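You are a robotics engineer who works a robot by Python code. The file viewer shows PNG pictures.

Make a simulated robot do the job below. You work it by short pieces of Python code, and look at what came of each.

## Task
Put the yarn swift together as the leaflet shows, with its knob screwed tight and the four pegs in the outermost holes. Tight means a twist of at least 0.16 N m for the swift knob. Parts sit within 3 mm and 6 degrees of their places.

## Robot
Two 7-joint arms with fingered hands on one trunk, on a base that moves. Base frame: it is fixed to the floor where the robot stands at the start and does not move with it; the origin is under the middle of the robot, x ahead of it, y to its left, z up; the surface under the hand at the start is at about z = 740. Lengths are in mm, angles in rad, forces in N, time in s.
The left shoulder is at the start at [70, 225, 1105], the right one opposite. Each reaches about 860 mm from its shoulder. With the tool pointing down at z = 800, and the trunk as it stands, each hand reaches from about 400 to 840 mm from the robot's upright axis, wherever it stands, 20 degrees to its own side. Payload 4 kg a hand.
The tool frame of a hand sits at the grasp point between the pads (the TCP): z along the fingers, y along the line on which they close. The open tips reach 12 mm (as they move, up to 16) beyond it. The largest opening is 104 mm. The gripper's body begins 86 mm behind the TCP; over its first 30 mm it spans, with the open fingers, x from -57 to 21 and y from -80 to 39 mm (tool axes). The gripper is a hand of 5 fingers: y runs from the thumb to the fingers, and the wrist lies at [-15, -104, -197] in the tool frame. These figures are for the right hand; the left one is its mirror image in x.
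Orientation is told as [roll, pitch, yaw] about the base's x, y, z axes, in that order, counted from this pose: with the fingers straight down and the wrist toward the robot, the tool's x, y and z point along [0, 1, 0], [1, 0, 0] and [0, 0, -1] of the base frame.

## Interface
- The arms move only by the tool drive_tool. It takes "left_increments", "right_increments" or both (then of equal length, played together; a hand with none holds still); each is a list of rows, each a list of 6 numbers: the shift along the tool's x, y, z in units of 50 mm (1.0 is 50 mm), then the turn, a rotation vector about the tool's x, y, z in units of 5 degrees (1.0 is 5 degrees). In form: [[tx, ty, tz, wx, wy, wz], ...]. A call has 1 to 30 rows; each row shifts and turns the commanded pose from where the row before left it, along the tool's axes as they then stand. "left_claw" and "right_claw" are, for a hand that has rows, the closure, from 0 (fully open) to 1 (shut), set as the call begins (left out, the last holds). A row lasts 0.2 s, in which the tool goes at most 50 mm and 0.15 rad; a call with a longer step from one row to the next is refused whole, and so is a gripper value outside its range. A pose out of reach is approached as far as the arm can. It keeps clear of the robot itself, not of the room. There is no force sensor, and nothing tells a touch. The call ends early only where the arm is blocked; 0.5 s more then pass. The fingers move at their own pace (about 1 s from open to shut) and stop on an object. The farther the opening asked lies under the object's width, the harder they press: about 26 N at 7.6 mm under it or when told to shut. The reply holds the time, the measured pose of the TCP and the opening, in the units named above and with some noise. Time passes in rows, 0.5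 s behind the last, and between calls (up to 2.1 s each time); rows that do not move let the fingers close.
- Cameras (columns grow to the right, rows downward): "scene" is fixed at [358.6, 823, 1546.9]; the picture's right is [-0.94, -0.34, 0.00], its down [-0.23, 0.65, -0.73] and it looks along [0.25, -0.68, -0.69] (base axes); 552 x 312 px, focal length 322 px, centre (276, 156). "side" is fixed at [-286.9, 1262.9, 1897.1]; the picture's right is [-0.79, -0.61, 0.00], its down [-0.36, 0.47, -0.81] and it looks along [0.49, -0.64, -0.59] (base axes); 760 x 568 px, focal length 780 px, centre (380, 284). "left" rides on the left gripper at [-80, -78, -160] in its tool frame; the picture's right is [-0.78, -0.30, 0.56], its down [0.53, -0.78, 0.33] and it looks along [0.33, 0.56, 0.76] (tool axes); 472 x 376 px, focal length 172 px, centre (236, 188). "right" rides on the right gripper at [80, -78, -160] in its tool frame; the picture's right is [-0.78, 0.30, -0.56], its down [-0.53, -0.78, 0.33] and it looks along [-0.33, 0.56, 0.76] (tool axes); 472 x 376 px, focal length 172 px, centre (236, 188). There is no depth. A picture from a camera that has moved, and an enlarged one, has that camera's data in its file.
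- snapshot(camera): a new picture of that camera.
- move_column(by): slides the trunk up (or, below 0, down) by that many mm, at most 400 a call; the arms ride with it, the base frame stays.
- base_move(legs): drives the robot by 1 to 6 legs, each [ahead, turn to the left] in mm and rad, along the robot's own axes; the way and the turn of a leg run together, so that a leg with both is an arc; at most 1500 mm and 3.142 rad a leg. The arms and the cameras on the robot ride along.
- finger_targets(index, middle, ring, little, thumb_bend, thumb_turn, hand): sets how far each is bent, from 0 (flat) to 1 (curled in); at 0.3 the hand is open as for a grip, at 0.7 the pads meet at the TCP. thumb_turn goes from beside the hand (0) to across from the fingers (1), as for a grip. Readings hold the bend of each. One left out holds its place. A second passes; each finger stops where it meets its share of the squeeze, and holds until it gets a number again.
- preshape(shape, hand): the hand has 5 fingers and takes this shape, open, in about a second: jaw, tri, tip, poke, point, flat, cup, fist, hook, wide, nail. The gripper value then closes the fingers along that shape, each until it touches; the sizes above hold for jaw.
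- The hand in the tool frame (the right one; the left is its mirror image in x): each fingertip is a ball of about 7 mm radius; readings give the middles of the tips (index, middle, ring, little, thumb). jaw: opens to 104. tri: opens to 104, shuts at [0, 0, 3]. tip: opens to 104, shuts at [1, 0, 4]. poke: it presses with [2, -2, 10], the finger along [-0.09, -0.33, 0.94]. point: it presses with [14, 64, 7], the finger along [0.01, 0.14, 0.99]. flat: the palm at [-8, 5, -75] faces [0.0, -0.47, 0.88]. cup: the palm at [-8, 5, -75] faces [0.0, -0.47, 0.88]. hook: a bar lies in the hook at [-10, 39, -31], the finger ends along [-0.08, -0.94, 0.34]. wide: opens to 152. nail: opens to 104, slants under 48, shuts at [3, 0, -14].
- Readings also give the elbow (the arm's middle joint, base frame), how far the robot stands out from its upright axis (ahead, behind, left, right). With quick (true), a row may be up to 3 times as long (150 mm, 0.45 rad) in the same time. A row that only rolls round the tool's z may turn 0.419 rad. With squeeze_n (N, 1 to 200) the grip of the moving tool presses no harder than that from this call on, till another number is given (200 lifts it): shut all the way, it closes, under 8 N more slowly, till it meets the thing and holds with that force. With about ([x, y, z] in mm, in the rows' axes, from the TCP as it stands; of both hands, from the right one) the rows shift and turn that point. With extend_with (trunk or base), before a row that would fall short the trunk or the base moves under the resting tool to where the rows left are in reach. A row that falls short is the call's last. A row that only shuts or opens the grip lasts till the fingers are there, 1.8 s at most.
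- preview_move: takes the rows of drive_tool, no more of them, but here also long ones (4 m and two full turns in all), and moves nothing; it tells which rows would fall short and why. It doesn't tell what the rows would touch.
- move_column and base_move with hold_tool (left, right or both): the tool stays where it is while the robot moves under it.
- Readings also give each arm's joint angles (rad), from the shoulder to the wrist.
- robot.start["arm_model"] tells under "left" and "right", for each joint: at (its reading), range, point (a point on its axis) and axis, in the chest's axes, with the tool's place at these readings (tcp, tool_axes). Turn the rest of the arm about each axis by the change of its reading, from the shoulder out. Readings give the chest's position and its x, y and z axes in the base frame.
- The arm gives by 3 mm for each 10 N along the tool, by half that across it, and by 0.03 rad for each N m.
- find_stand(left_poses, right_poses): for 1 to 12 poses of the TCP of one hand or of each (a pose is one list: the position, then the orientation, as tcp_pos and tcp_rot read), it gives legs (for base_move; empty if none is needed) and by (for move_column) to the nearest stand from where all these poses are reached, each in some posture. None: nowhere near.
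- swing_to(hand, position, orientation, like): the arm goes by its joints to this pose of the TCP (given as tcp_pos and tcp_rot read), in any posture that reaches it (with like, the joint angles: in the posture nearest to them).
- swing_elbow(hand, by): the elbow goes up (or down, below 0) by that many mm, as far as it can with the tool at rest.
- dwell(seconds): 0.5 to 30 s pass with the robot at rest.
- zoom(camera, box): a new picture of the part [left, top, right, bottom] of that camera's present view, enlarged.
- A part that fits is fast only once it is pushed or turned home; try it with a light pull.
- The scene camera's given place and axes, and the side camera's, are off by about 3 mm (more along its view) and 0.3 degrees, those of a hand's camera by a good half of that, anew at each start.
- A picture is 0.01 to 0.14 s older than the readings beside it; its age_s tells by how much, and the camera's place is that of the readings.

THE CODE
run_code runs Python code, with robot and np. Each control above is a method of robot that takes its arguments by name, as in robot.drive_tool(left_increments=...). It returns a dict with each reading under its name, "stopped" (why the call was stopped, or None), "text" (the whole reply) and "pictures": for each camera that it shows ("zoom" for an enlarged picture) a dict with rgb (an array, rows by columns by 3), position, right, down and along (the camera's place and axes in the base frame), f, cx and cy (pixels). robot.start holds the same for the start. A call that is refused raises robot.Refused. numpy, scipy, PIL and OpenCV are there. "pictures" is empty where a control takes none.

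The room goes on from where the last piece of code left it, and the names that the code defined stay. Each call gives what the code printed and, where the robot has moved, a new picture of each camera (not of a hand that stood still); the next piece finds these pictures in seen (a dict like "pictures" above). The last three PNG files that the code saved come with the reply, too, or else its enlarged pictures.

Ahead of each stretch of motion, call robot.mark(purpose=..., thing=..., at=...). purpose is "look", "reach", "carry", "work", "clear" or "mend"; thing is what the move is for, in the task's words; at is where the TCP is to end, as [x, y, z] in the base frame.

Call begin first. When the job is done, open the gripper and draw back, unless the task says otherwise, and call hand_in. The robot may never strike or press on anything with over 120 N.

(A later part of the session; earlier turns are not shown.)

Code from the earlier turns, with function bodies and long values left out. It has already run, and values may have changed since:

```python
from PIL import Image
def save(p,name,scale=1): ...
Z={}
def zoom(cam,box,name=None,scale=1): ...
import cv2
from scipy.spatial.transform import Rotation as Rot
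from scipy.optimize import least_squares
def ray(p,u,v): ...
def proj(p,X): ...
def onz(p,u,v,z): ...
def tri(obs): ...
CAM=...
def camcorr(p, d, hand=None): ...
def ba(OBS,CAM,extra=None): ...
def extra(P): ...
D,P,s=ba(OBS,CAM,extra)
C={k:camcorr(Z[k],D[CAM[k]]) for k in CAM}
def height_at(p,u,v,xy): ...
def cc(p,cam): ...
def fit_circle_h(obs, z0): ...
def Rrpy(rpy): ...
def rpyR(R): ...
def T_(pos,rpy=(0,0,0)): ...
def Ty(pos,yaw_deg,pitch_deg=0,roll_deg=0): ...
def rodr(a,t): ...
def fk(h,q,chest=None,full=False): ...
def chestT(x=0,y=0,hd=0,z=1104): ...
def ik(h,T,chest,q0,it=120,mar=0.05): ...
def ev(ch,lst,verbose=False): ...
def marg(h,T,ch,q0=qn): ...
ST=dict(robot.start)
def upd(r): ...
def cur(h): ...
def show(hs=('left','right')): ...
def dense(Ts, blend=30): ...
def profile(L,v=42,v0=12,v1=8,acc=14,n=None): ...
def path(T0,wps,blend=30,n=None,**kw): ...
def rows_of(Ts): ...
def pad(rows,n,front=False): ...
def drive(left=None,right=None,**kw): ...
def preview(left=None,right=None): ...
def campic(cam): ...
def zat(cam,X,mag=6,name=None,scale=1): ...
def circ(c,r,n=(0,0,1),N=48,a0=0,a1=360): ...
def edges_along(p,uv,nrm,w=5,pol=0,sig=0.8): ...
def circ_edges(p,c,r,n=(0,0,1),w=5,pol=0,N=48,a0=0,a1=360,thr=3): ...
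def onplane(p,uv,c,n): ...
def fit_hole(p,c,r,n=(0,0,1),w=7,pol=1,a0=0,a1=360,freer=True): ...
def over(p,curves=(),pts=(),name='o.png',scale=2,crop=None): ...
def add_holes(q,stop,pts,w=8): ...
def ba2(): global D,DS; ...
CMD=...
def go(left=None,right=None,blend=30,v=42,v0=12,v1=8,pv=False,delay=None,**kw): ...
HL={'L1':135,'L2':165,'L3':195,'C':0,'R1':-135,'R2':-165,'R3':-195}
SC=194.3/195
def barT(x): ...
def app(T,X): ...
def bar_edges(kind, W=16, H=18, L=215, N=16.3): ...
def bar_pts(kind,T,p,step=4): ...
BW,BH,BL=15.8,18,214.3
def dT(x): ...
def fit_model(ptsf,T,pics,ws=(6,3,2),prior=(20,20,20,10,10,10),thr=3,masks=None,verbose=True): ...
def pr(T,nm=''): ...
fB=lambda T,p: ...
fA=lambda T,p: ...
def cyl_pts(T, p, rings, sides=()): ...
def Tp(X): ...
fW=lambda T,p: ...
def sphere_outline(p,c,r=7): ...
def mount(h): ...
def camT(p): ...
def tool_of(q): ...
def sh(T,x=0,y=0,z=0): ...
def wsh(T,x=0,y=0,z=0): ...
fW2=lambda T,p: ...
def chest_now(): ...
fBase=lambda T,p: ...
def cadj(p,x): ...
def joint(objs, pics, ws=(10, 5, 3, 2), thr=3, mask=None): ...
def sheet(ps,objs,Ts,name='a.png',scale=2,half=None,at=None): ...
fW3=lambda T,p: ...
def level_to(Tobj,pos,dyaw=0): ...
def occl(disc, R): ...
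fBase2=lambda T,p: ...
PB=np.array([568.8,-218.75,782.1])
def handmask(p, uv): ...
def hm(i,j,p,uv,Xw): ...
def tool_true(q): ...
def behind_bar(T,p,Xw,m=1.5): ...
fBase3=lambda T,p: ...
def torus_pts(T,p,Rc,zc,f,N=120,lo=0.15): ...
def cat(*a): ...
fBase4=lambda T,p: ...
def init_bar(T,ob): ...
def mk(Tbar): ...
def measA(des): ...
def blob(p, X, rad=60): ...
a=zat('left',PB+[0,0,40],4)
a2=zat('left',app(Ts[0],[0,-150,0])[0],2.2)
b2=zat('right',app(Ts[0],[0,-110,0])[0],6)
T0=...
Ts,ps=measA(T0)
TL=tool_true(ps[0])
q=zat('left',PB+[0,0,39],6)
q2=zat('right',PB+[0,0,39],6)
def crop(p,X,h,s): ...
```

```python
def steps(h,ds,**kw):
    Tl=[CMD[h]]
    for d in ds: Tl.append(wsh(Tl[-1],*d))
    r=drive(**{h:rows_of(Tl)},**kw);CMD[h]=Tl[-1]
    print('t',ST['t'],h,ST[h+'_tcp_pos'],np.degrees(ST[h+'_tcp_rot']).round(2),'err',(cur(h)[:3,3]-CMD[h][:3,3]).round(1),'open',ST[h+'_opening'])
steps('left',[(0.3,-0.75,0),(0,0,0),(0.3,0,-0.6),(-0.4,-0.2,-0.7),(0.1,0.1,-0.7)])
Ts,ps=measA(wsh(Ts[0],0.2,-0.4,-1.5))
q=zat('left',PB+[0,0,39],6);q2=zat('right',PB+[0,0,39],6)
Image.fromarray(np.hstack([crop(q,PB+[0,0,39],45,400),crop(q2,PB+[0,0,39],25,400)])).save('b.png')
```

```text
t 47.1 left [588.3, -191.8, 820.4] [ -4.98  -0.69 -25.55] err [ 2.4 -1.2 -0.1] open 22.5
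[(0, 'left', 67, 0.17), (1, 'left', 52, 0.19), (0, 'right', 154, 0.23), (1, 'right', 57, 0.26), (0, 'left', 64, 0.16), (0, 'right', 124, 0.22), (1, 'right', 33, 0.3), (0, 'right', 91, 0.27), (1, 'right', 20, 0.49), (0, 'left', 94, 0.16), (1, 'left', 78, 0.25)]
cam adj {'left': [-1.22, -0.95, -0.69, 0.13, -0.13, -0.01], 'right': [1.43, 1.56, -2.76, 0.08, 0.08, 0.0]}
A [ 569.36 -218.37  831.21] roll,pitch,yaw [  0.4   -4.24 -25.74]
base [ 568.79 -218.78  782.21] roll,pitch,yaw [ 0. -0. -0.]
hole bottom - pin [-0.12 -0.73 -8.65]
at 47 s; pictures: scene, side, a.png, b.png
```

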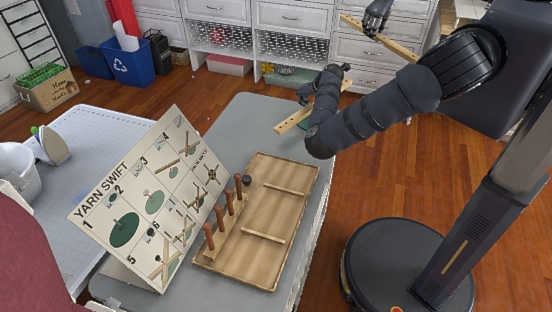

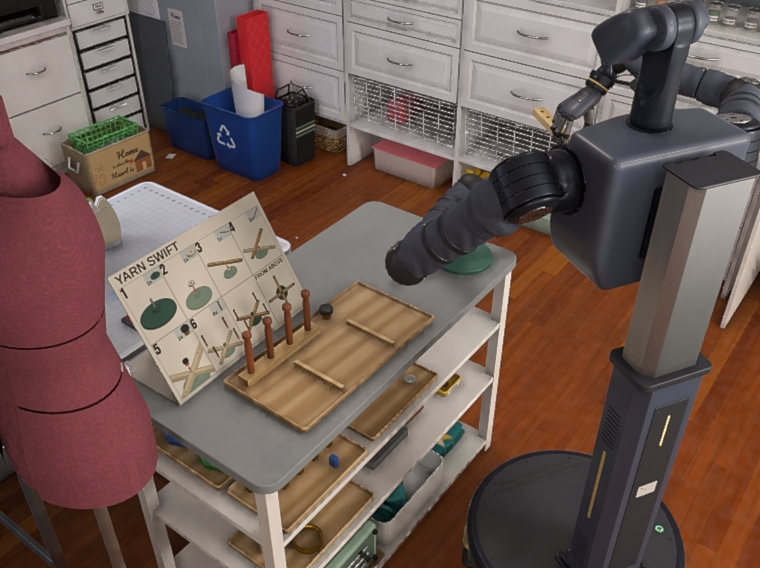

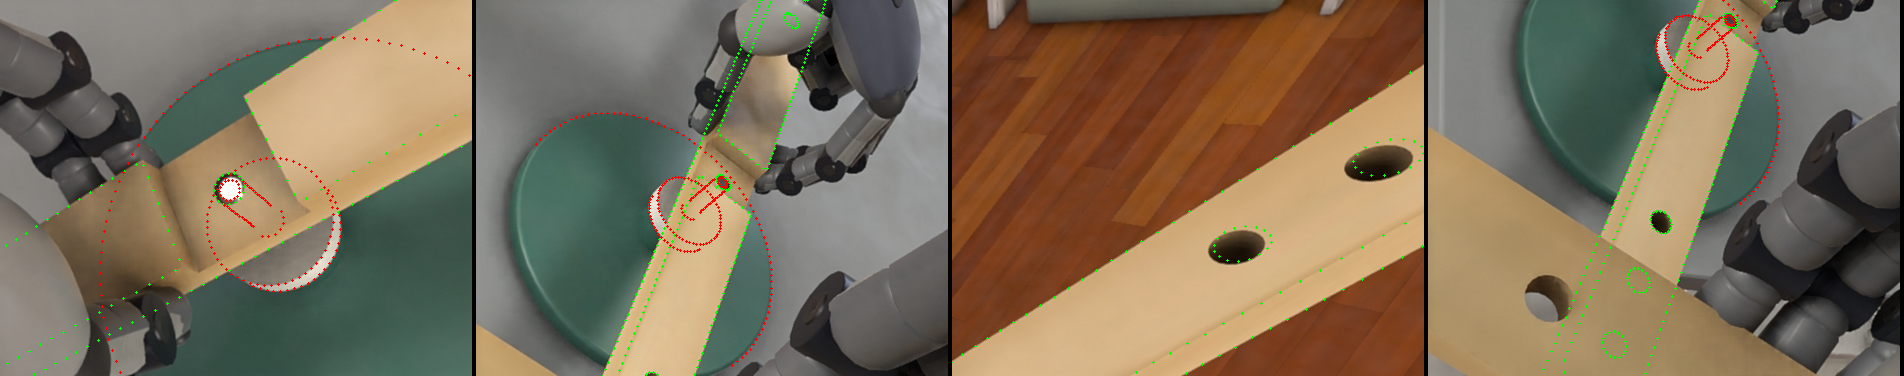

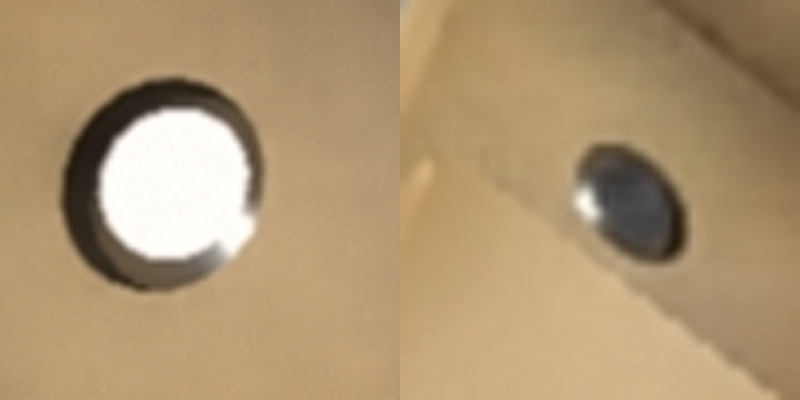

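```python
def rot_about(T,axis,deg,pt):
    R=np.eye(4);R[:3,:3]=Rot.from_rotvec(np.array(axis)/np.linalg.norm(axis)*np.radians(deg)).as_matrix()
    return Tp(pt)@R@Tp(-np.array(pt))@T
def seq(h,Tl,**kw):
    r=drive(**{h:rows_of([CMD[h]]+Tl)},**kw);CMD[h]=Tl[-1]
    print('t',ST['t'],h,ST[h+'_tcp_pos'],np.degrees(ST[h+'_tcp_rot']).round(2),'err',(cur(h)[:3,3]-CMD[h][:3,3]).round(1),'open',ST[h+'_opening'])
T=CMD['left'];gp=app(T,[0,-2,3.3])[0];ax=[0.90,-0.435,0]
Tl=[wsh(rot_about(T,ax,3,gp),0,0.2,2),wsh(rot_about(T,ax,6,gp),0,0.3,2.5)]
Tl+=[wsh(Tl[-1],z=-dz) for dz in(1.5,3.5,5.5,8)]
seq('left',Tl)
def initA(T0,cams_=('left','right')):
    ob=[]
    a2=zat('left',app(T0,[0,-150,0])[0],2.2);b2=zat('right',app(T0,[0,-110,0])[0],6)
    return a2,b2
a=zat('left',PB+[0,0,35],4);a2,b2=initA(Ts[0])
Image.fromarray(np.hstack([p['rgb'] for p in(a,a2,b2)])).save('a.png')
```

```text
t 48.6 left [588.2, -192.6, 817.2] [  0.52  -0.34 -25.67] err [ 2.5 -2.   2.2] open 22.6
at 49 s; pictures: scene, left, side, a.png
```

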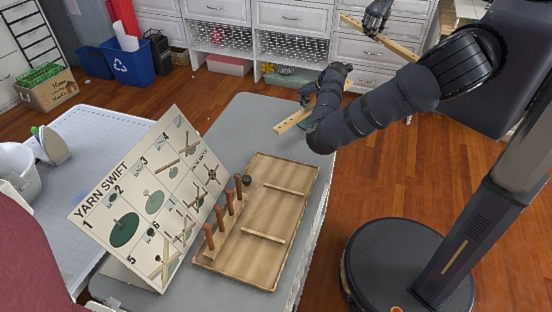

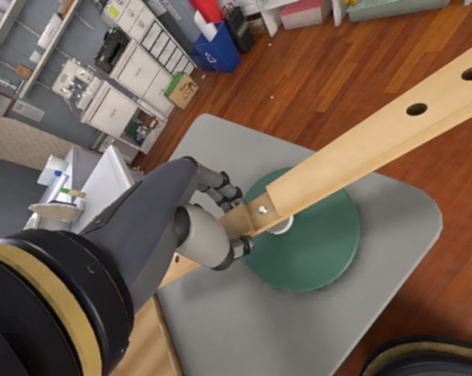

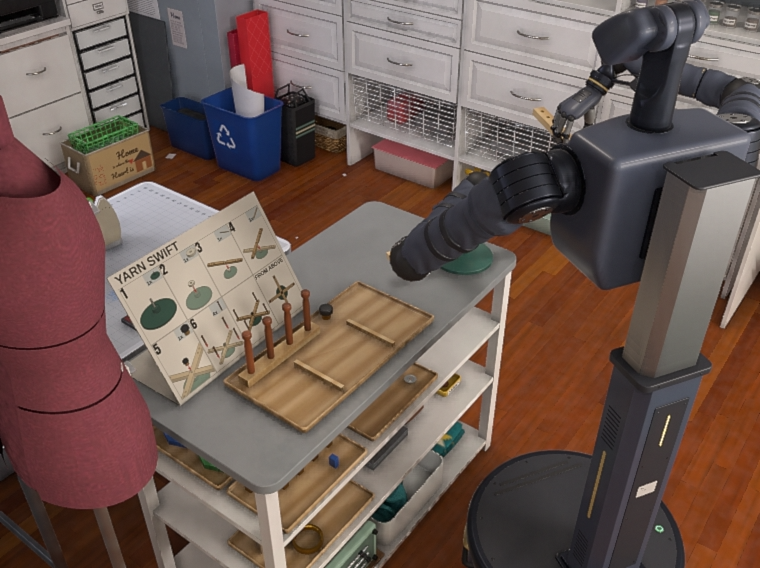

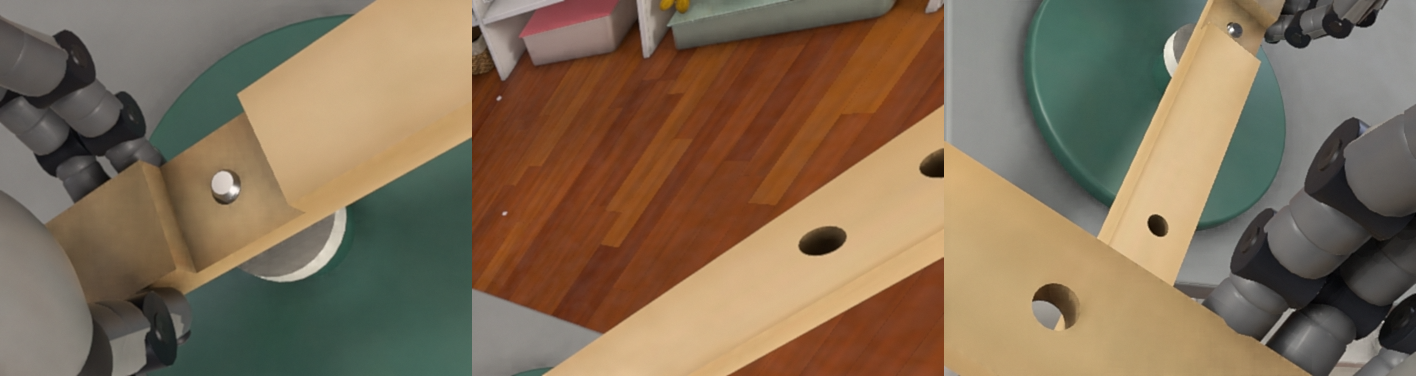

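```python
T0=init_bar(barT([568.8,-218.7,829,0,-4,-26]),[(a,'C',-9,(228,189)),(a2,'R1',0,(351,240)),(a2,'R2',0,(467,162)),(b2,'R1',0,(214,225)),(b2,'C',-9,(290,31))])
Ts,ps=measA(T0)
TL=tool_true(ps[0]);print(TL[:3,3],np.degrees(rpyR(TL[:3,:3])),CMD['left'][:3,3],np.degrees(rpyR(CMD['left'][:3,:3])));print(np.linalg.inv(TL)@Ts[0])
q=zat('left',PB+[0,0,39],6);q2=zat('right',PB+[0,0,39],6)
_,pp=joint([(fBase2,Tp(PB),[.01,.01,.01,.001,.001,.001])],[C['l17']],ws=(16,9,5,3,2));p17=pp[0]
im=over(p17,[circ(PB+[0,0,39.7],2.7),circ(PB+[0,0,29.7],4.0,N=60),circ(PB+[0,0,38.4],3.8,N=60),circ(PB+[0,0,20],4.0,N=60)],name=None,scale=8)
u,v=(proj(p17,PB+[0,0,30])*8).astype(int);Image.fromarray(im[v-300:v+300,u-420:u+420]).save('c.png')
Image.fromarray(np.hstack([crop(q,PB+[0,0,39],45,400),crop(q2,PB+[0,0,39],25,400)])).save('b.png')
```

```text
[ 0.78  1.42 -0.47  0.32 -0.04 -0.33] 4.5534759483231255
[(0, 'left', 62, 0.31), (1, 'left', 55, 0.18), (0, 'right', 166, 0.36), (1, 'right', 63, 0.29), (0, 'left', 52, 0.51), (0, 'right', 119, 0.36), (1, 'right', 35, 0.26), (0, 'right', 95, 0.31), (1, 'right', 28, 0.29), (0, 'left', 87, 0.3), (1, 'left', 73, 0.28)]
cam adj {'left': [-1.68, -0.91, -0.2, 0.16, -0.11, -0.04], 'right': [0.67, 1.33, -3.71, 0.19, 0.15, 0.08]}
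A [ 568.91 -217.82  828.69] roll,pitch,yaw [  0.86  -4.09 -27.08]
base [ 568.85 -218.77  782.25] roll,pitch,yaw [ 0. -0. -0.]
hole bottom - pin [ -0.77  -0.08 -11.22]
[ 586.26 -193.92  817.39] [  0.86  -0.28 -25.75] [ 585.73 -190.63  814.98] [  0.9   -0.36 -25.86]
[[ -0.02   1.     0.09 -28.9 ]
 [  1.     0.02   0.02  -5.19]
 [  0.02   0.09  -1.   -11.76]
 [  0.     0.     0.     1.  ]]
[(0, 'left', 38, 0.48)]
cam adj {'left': [-0.76, -1.13, -0.58, 0.09, 0.08, -0.04]}
at 49 s; pictures: a.png, c.png, b.png
```

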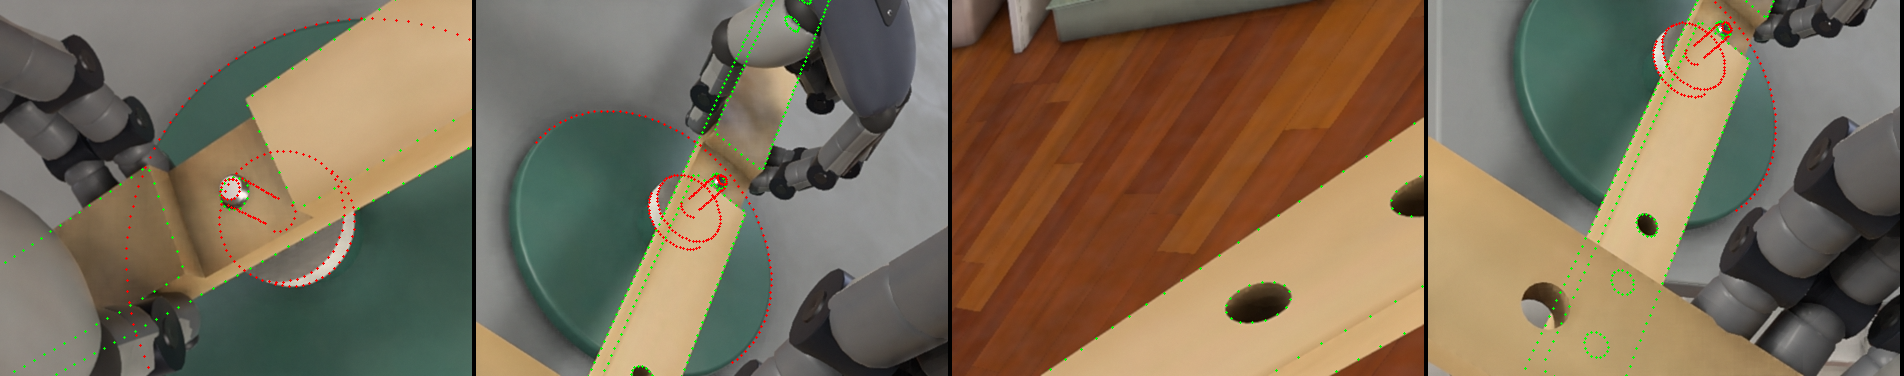

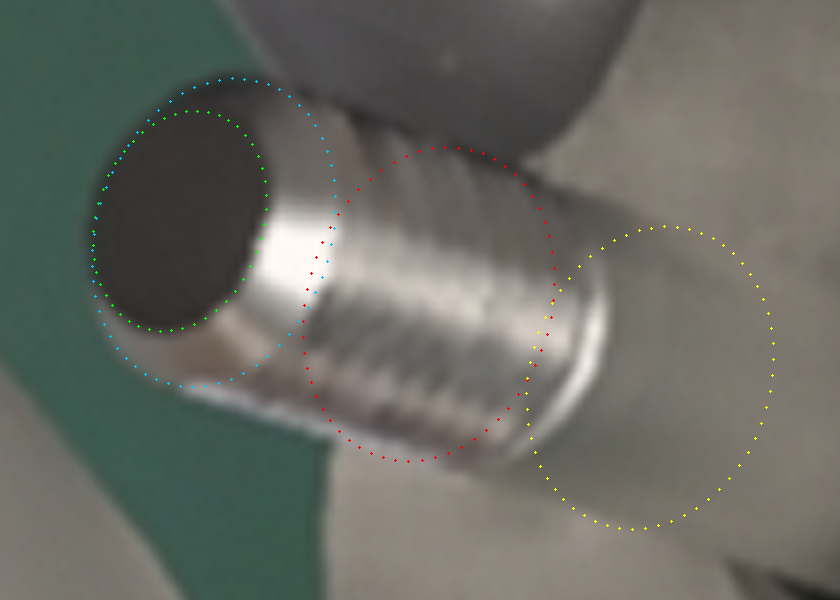

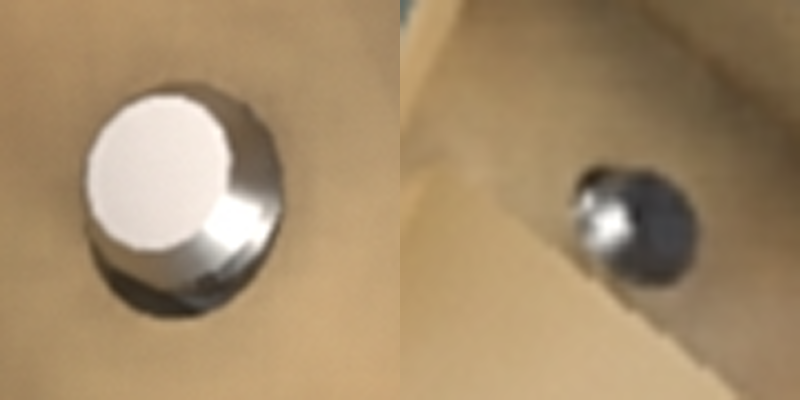

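```python
T=CMD['left']
seq('left',[wsh(T,0.1,0.3,3.2),wsh(T,0.25,0.6,6.2)])
a=zat('left',PB+[0,0,35],4);a2,b2=initA(Ts[0])
def init_auto(T0,kind='A'):
    zc=-9 if kind=='A' else 0
    return T0
Ts,ps=measA(barT([568.8,-218.6,829,0,-0.5,-25.5]))
TL=tool_true(ps[0]);print(TL[:3,3]-CMD['left'][:3,3]);print(np.linalg.inv(TL)@Ts[0])
```

```text
t 49.5 left [587.2, -191.8, 821.0] [  0.97  -0.4  -25.78] err [ 1.2 -1.8 -0.2] open 22.8
[(0, 'left', 67, 0.18), (1, 'left', 56, 0.16), (0, 'right', 146, 0.26), (1, 'right', 61, 0.42), (0, 'left', 43, 0.28), (0, 'right', 98, 0.21), (1, 'right', 33, 0.33), (0, 'right', 70, 0.28), (1, 'right', 20, 0.27), (0, 'left', 94, 0.19), (1, 'left', 75, 0.28)]
cam adj {'left': [-0.68, -0.36, 0.27, 0.07, -0.04, 0.1], 'right': [0.07, 1.73, -3.12, 0.09, 0.15, 0.03]}
A [ 568.17 -218.63  829.05] roll,pitch,yaw [  0.92  -0.04 -26.82]
base [ 568.83 -218.8   782.21] roll,pitch,yaw [ 0. -0. -0.]
hole bottom - pin [ -0.92   0.29 -10.86]
[ 0.42 -3.14 -1.61]
[[ -0.02   1.     0.02 -30.65]
 [  1.     0.02   0.02  -5.3 ]
 [  0.02   0.02  -1.   -10.14]
 [  0.     0.     0.     1.  ]]
at 49 s; pictures: scene, left, side, a.png
```

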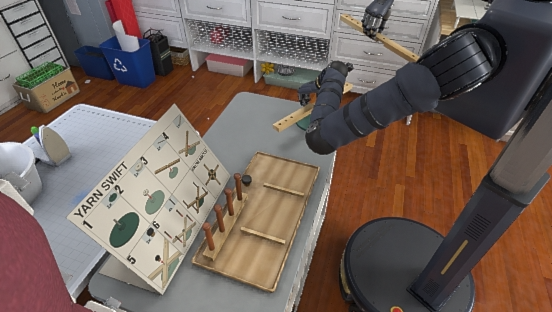

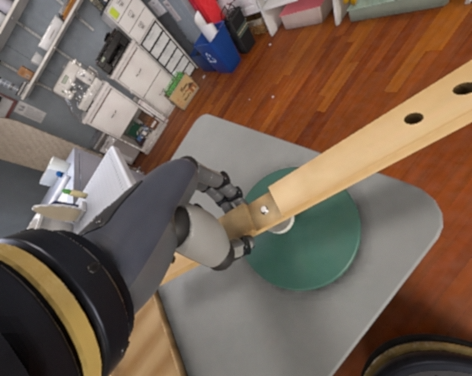

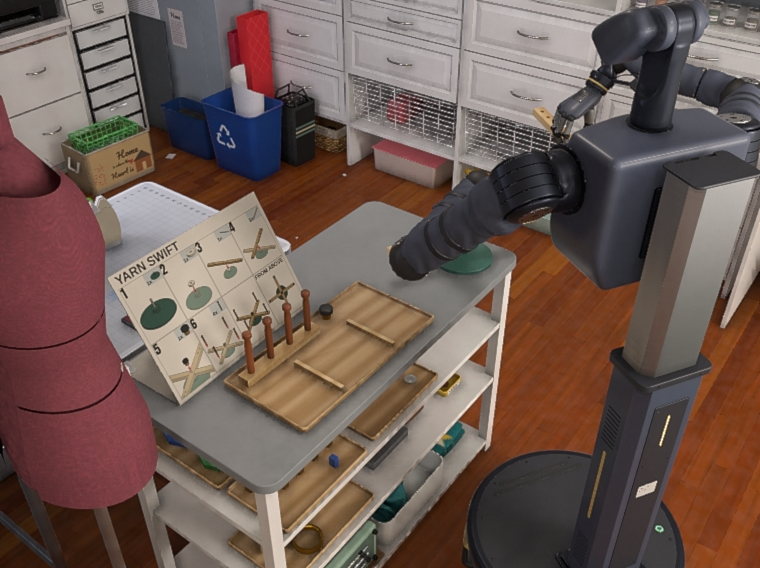

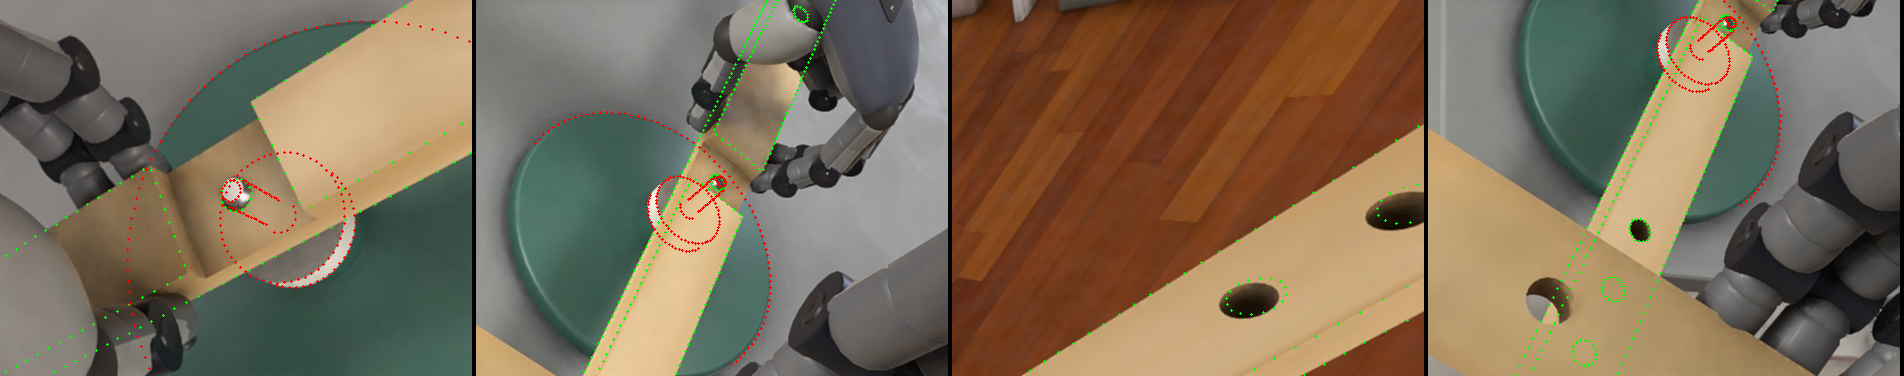

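```python
r=drive(left=[[0]*6],left_claw=0.52)
show(['left']);print(ST['left_fingertips'])
a=zat('left',PB+[0,0,35],4);a2,b2=initA(Ts[0])
Image.fromarray(np.hstack([p['rgb'] for p in(a,a2,b2)])).save('a.png')
```

```text
t 51.0 stopped None
left [589.1, -190.9, 820.6] [  1.03  -0.52 -25.67] open 50.3 q [0.653, 0.424, -1.031, 1.684, 0.188, -1.374, 1.075]
[[-8.5, 32.6, 3.6], [8.7, 32.5, 4.4], [24.9, -6.6, -56.6], [35.4, -8.9, -63.1], [0.3, -33.0, 2.1]]
at 51 s; pictures: scene, left, side, a.png
```

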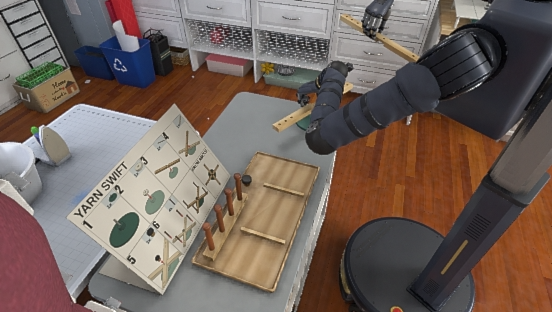

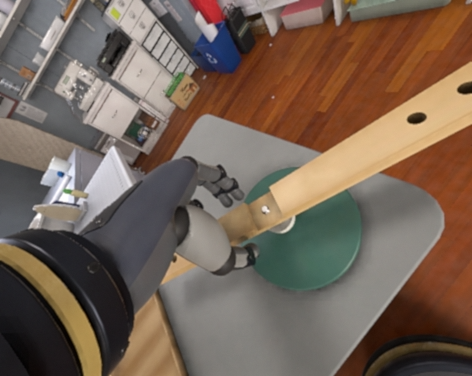

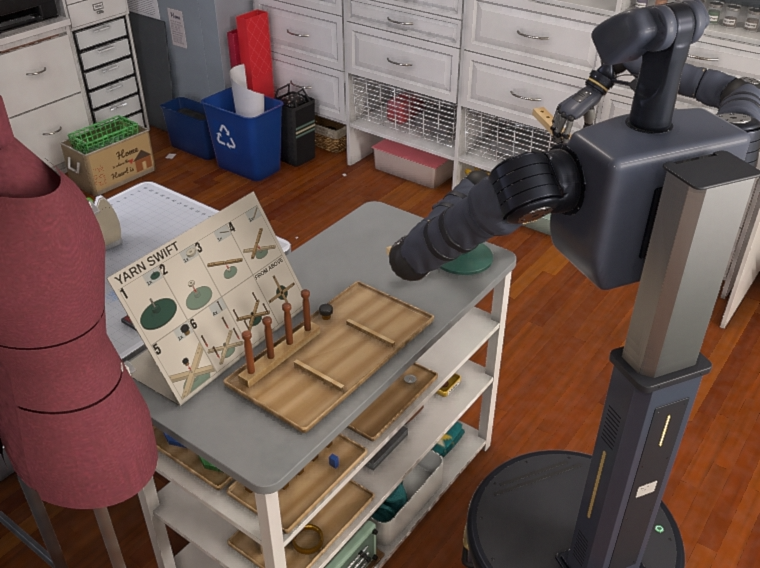

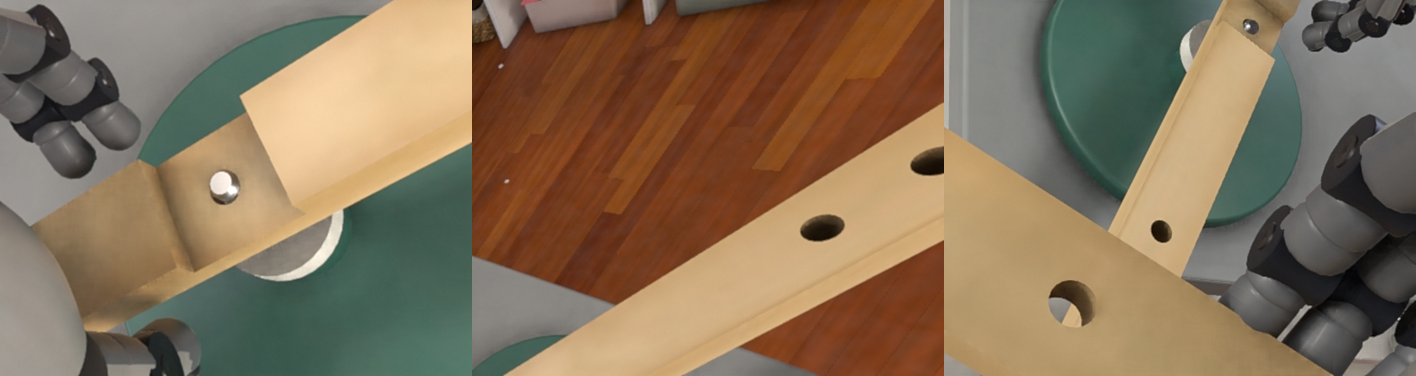

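```python
BN=16.3
def bar_pts(kind,T,p,step=4):
    o=np.linalg.inv(T)@np.r_[p['position'],1];X=[];Tg=[]
    for a,b,n1,n2 in bar_edges(kind,W=BW,H=BH,L=BL,N=BN):
        a=np.array(a,float);b=np.array(b,float)
        if max((o[:3]-a)@n1,(o[:3]-a)@n2)<=0: continue
        l=np.linalg.norm(b-a)
        for t in np.arange(2,l-1,step): X.append(a+(b-a)*t/l);Tg.append((b-a)/l)
    for n,y in HL.items():
        r=4.22 if n=='C' else 5.0;z=-BH/2 if(n=='C' and kind=='A') else 0
        for a in np.linspace(0,2*np.pi,28,endpoint=False):
            X.append([r*np.cos(a),y*SC+r*np.sin(a),z]);Tg.append([-np.sin(a),np.cos(a),0])
    return np.array(X),np.array(Tg)
pics=[]
for k in('s1','s2','c1','c2'):
    q=camcorr(Z[k],D[CAM[k]]);q['raw']=Z[k];q['cam']=CAM[k];pics.append(q)
TA0=barT([523.92,270.33,778.05,0,0,-0.56]);TB0=barT([613.05,272.27,778.05,0,0,-0.106])
M=[]
for p in pics+[ ]:
    for kind,T in(('A',TA0),('B',TB0)):
        X,Tg=bar_pts(kind,T,p);uv=proj(p,app(T,X));tg=proj(p,app(T,X+.01*Tg))-uv;nr=np.stack([tg[:,1],-tg[:,0]],1);nr/=np.linalg.norm(nr,axis=1)[:,None]
        e,st=edges_along(p,uv,nr,3);ok=st>5;M.append((p,T,X[ok],nr[ok],e[ok]))
def deform(X,x):
    X=X.copy();hole=(np.abs(X[:,0])<5.1)&(np.min(np.abs(X[:,1][:,None]-np.array(list(HL.values()))*SC),1)<5.1)
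    X[:,0]+=x[0]*np.sign(X[:,0])*(np.abs(np.abs(X[:,0])-BW)<1e-6);X[:,2]+=x[1]*X[:,2]/BH
    X[:,1]+=np.sign(X[:,1])*(x[2]*(np.abs(np.abs(X[:,1])-BL)<1e-6)+x[3]*(np.abs(np.abs(X[:,1])-BN)<1e-6));return X
s=least_squares(lambda x:np.concatenate([((proj(p,app(T,deform(X,x)))-e)*nr).sum(1) for p,T,X,nr,e in M if len(X)>1]),np.zeros(4),loss='cauchy',f_scale=.3)
print(BW+s.x[0],BH+s.x[1],BL+s.x[2],BN+s.x[3],np.median(np.abs(s.fun)))
BW,BH,BL,BN=BW+s.x[0],BH+s.x[1],BL+s.x[2],BN+s.x[3]
T0=init_bar(barT([568.8,-218.7,829,0,0,-27]),[(a,'C',-9,(226,188)),(a2,'R1',0,(351,227)),(a2,'R2',0,(461,161)),(b2,'R1',0,(217,231)),(b2,'C',-9,(305,28))])
Ts,ps=measA(T0)
TL=tool_true(ps[0]);print(TL[:3,3]-CMD['left'][:3,3]);print(np.linalg.inv(TL)@Ts[0])
q=zat('left',PB+[0,0,39],6);q2=zat('right',PB+[0,0,39],6)
Image.fromarray(np.hstack([crop(q,PB+[0,0,39],45,540),crop(q2,PB+[0,0,39],25,540)])).save('b.png')
```

```text
15.98956058372869 17.91990493779128 214.17395667693074 16.281305257514536 0.09218235512724333
[ 0.65  1.36 -1.41  0.04 -0.01  0.19] 3.1432683975631903
[(0, 'left', 72, 0.13), (1, 'left', 56, 0.17), (0, 'right', 169, 0.18), (1, 'right', 61, 0.26), (0, 'left', 84, 0.19), (0, 'right', 112, 0.18), (1, 'right', 32, 0.25), (0, 'right', 93, 0.24), (1, 'right', 19, 0.25), (0, 'left', 98, 0.19), (1, 'left', 76, 0.2)]
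cam adj {'left': [-1.34, -1.7, 0.27, 0.19, -0.11, -0.04], 'right': [-0.58, 0.18, -0.85, 0.08, 0.23, 0.06]}
A [ 568.47 -218.36  828.56] roll,pitch,yaw [  0.1    0.18 -26.98]
base [ 568.89 -218.68  782.11] roll,pitch,yaw [ 0. -0. -0.]
hole bottom - pin [ -0.42   0.39 -11.25]
[ 0.76 -2.33 -0.56]
[[ -0.02   1.     0.02 -31.17]
 [  1.     0.02   0.01  -5.13]
 [  0.01   0.02  -1.    -8.67]
 [  0.     0.     0.     1.  ]]
at 51 s; pictures: a.png, b.png
```

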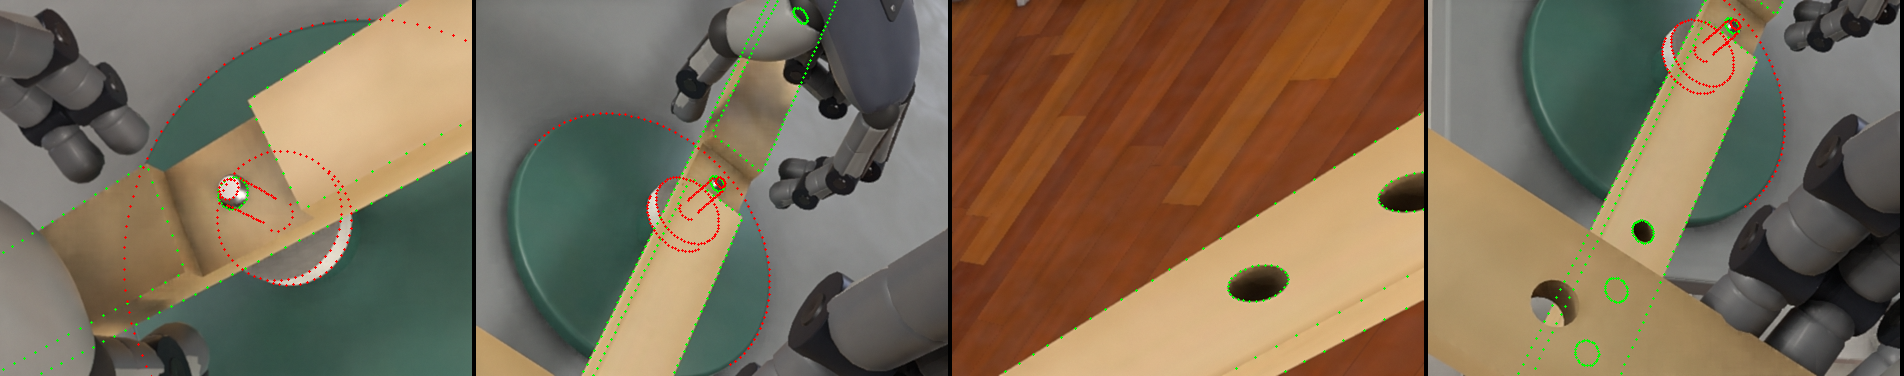

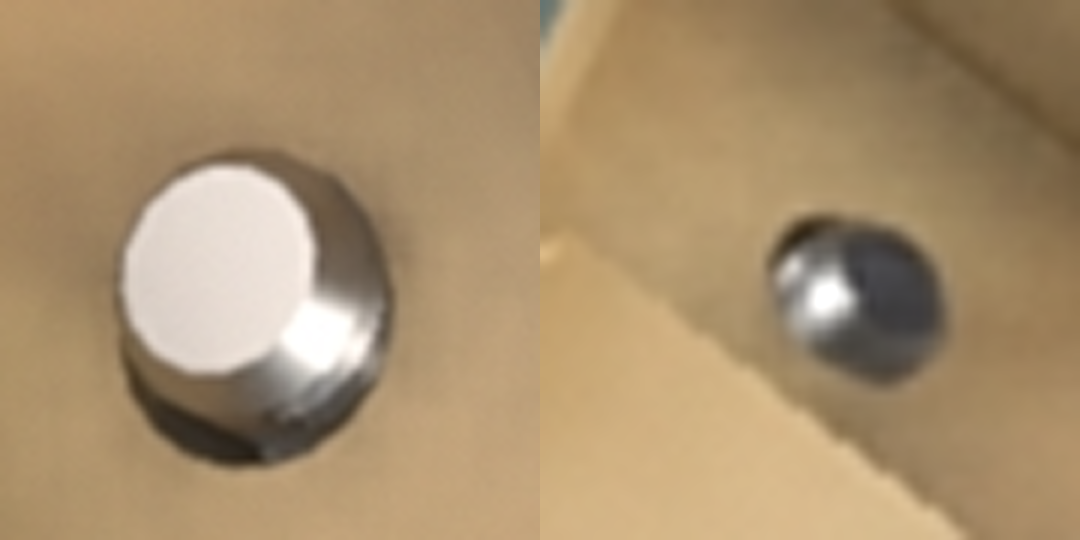

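```python
TAc=Ts[0];off=TL[:3,3]-CMD['left'][:3,3]
ey=TAc[:3,0];ex=TAc[:3,1]
ctr=app(TAc,[0,0,0])[0]
pos=ctr+ey*(3.45+0.7)+[0,0,-9.2]-off
tgt=Ty(pos,-27.1,-0.2,0)
print(pos,CMD['left'][:3,3])
robot.mark(purpose='mend',thing='lower arm of the swift',at=[float(x) for x in pos.round()])
go(left=[tgt],v=14,v0=6,v1=4)
r=drive(left=[[0]*6],left_claw=1.0,squeeze_n=14)
print(ST['left_fingertips'],ST['left_opening'])
a=zat('left',PB+[0,0,35],4);a2,b2=initA(Ts[0])
Image.fromarray(np.hstack([p['rgb'] for p in(a,a2,b2)])).save('a.png')
```

```text
[ 571.4  -217.91  819.91] [ 585.98 -190.03  821.18]
t 52.3 left [573.8, -218.6, 819.3] [  0.11  -0.06 -27.16] err [ 2.4 -0.7 -0.6] open 50.3 q [ 0.67  0.35 -1.04  1.64  0.18 -1.37  1.07]
[[-9.3, 17.9, 4.3], [8.7, 19.4, 3.9], [25.1, -6.9, -56.0], [36.7, -7.8, -63.7], [-0.7, -25.2, 2.8]] 28.0
at 54 s; pictures: scene, left, side, a.png
```

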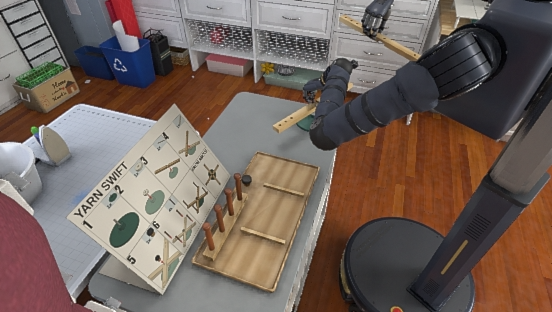

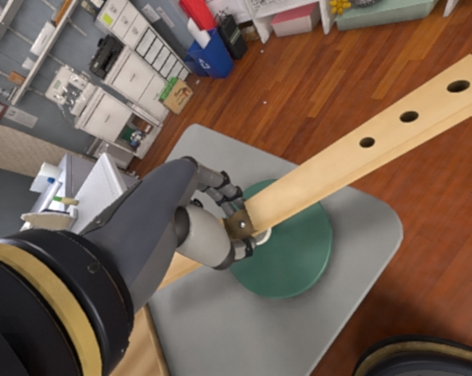

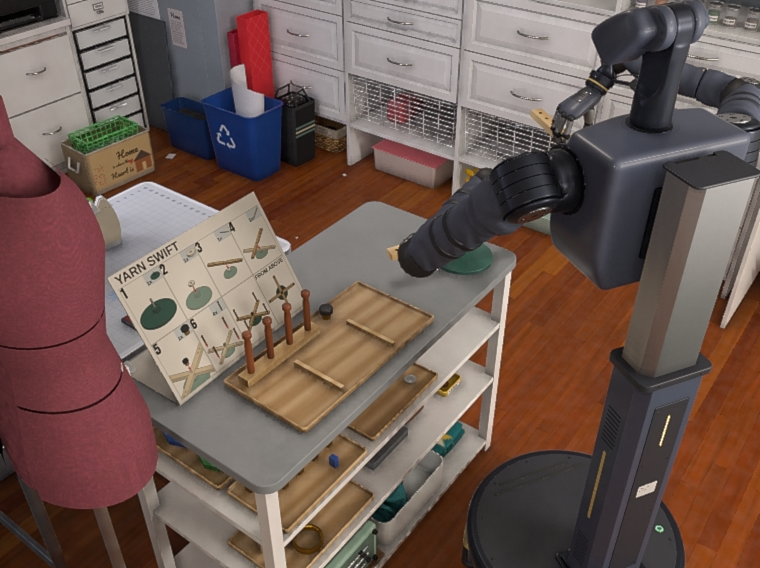

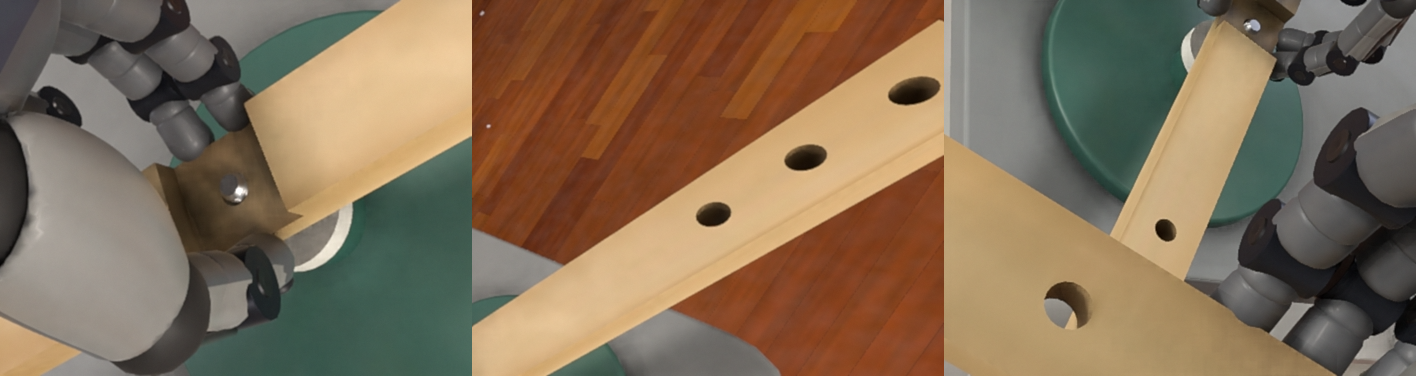

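```python
def gap():
    q=zat('left',PB+[0,0,39],6);q2=zat('right',PB+[0,0,39],6)
    Image.fromarray((255*(np.hstack([crop(q,PB+[0,0,39],45,540),crop(q2,PB+[0,0,39],25,540)])/255.)**0.6).astype(np.uint8)).save('b.png')
T0=init_bar(barT([568.8,-218.7,829,0,0,-26.5]),[(a,'C',-9,(235,190)),(a2,'R1',0,(241,214)),(a2,'R2',0,(333,157)),(a2,'R3',0,(442,90)),(b2,'R1',0,(222,230)),(b2,'C',-9,(306,28))])
Ts,ps=measA(T0)
TL=tool_true(ps[0]);print(TL[:3,3]-CMD['left'][:3,3]);print(np.linalg.inv(TL)@Ts[0]);gap()
```

```text
[ 0.99  1.22 -0.8  -1.22  0.03 -0.59] 3.3153498966341317
[(0, 'left', 56, 0.17), (1, 'left', 33, 0.21), (0, 'right', 138, 0.2), (1, 'right', 53, 0.24), (0, 'left', 150, 0.2), (0, 'right', 109, 0.21), (1, 'right', 27, 0.31), (0, 'right', 63, 0.39), (1, 'right', 15, 0.16), (0, 'left', 96, 0.2), (1, 'left', 54, 0.22)]
cam adj {'left': [-1.05, -0.77, -0.32, 0.03, 0.01, 0.08], 'right': [-1.01, -0.16, -1.22, 0.15, 0.2, -0.02]}
A [ 568.52 -218.12  828.45] roll,pitch,yaw [ -0.48  -0.98 -26.91]
base [ 568.9  -218.71  782.16] roll,pitch,yaw [ 0. -0. -0.]
hole bottom - pin [ -0.39   0.25 -11.41]
[ 1.08 -2.82  0.61]
[[ 0.    1.    0.02  0.54]
 [ 1.   -0.   -0.01 -4.72]
 [-0.01  0.02 -1.   -7.93]
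 [ 0.    0.    0.    1.  ]]
at 54 s; pictures: a.png, b.png
```

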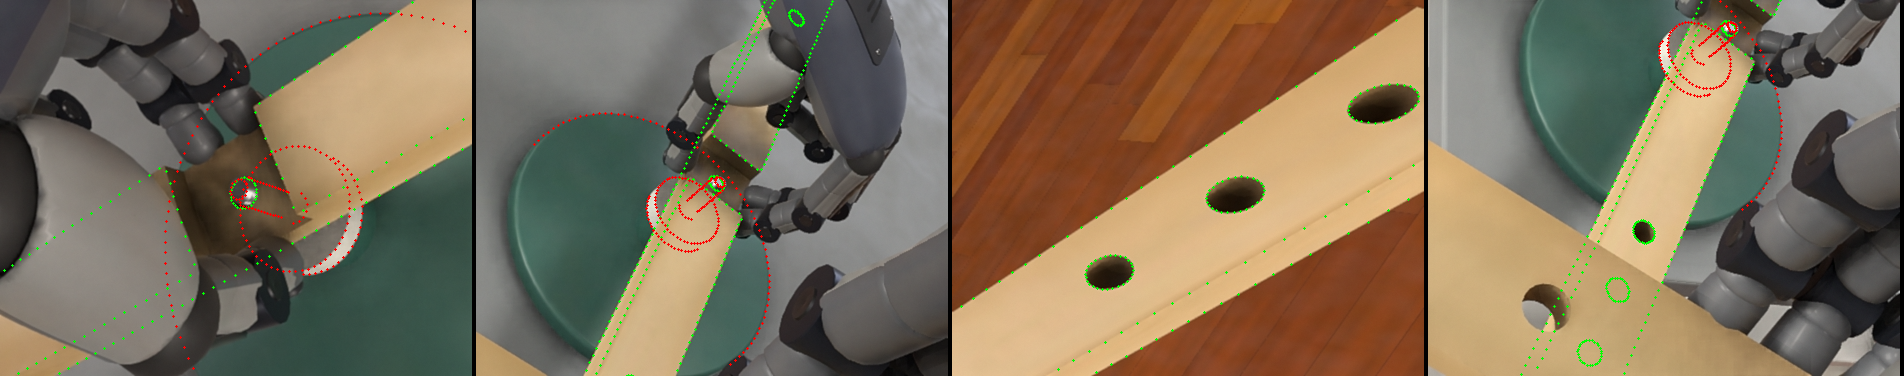

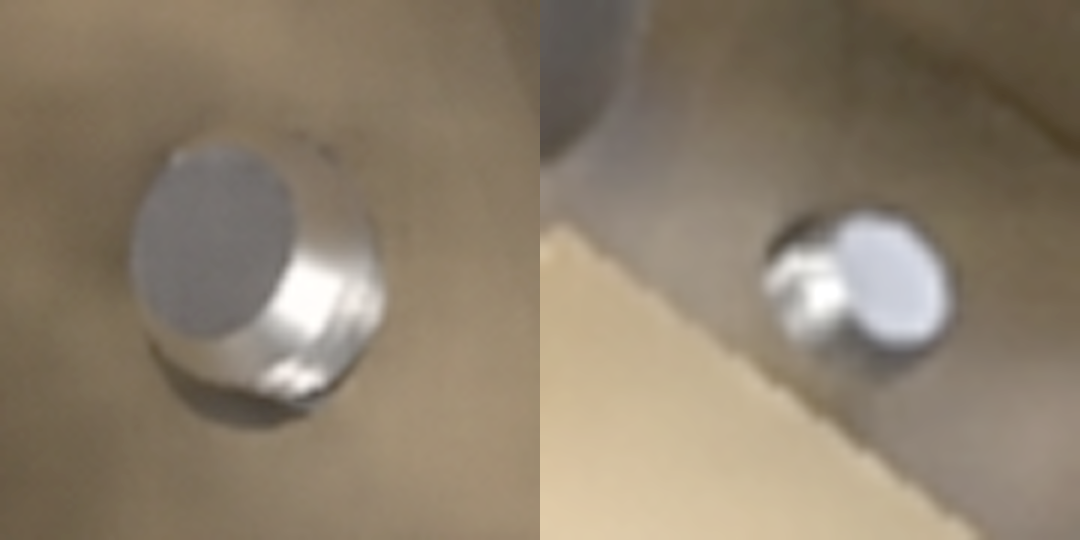

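```python
u=np.array([0.58,-0.81,0])
steps('left',[tuple(u*0.4+[0,0,-0.5]),tuple(u*0.4+[0,0,-0.4]),tuple(u*0.4+[0,0,-0.2]),tuple(u*0.4+[0,0,-0.2]),(0,0,-0.5),tuple(-u*0.5+[0,0,-1.0]),(0,0,-1.2)])
Ts,ps=measA(wsh(Ts[0],0.3,-0.4,-2))
TL=tool_true(ps[0]);print(TL[:3,3]-CMD['left'][:3,3]);print(np.linalg.inv(TL)@Ts[0]);gap()
```

```text
t 55.6 left [575.9, -221.2, 820.3] [  0.06  -0.17 -27.16] err [ 3.9 -2.4  4.4] open 22.6
[(0, 'left', 32, 0.59), (1, 'left', 33, 0.15), (0, 'right', 129, 0.49), (1, 'right', 53, 0.21), (0, 'left', 15, 0.89), (0, 'right', 101, 0.41), (1, 'right', 27, 0.35), (0, 'right', 66, 0.76), (1, 'right', 17, 0.05), (0, 'left', 59, 0.59), (1, 'left', 53, 0.22)]
cam adj {'left': [-1.11, -0.58, 0.62, 0.3, 0.02, -0.6], 'right': [1.49, -0.47, -0.15, -0.09, 0.02, 0.45]}
A [ 566.63 -217.16  826.33] roll,pitch,yaw [ -6.58  -1.2  -28.8 ]
base [ 568.81 -218.72  782.08] roll,pitch,yaw [-0. -0. -0.]
hole bottom - pin [ -0.55   0.24 -13.33]
[ 1.3  -3.21  4.87]
[[-0.02  1.    0.03  1.21]
 [ 0.99  0.02 -0.11 -8.19]
 [-0.11  0.03 -0.99 -5.55]
 [ 0.    0.    0.    1.  ]]
at 56 s; pictures: scene, left, side, a.png, b.png
```

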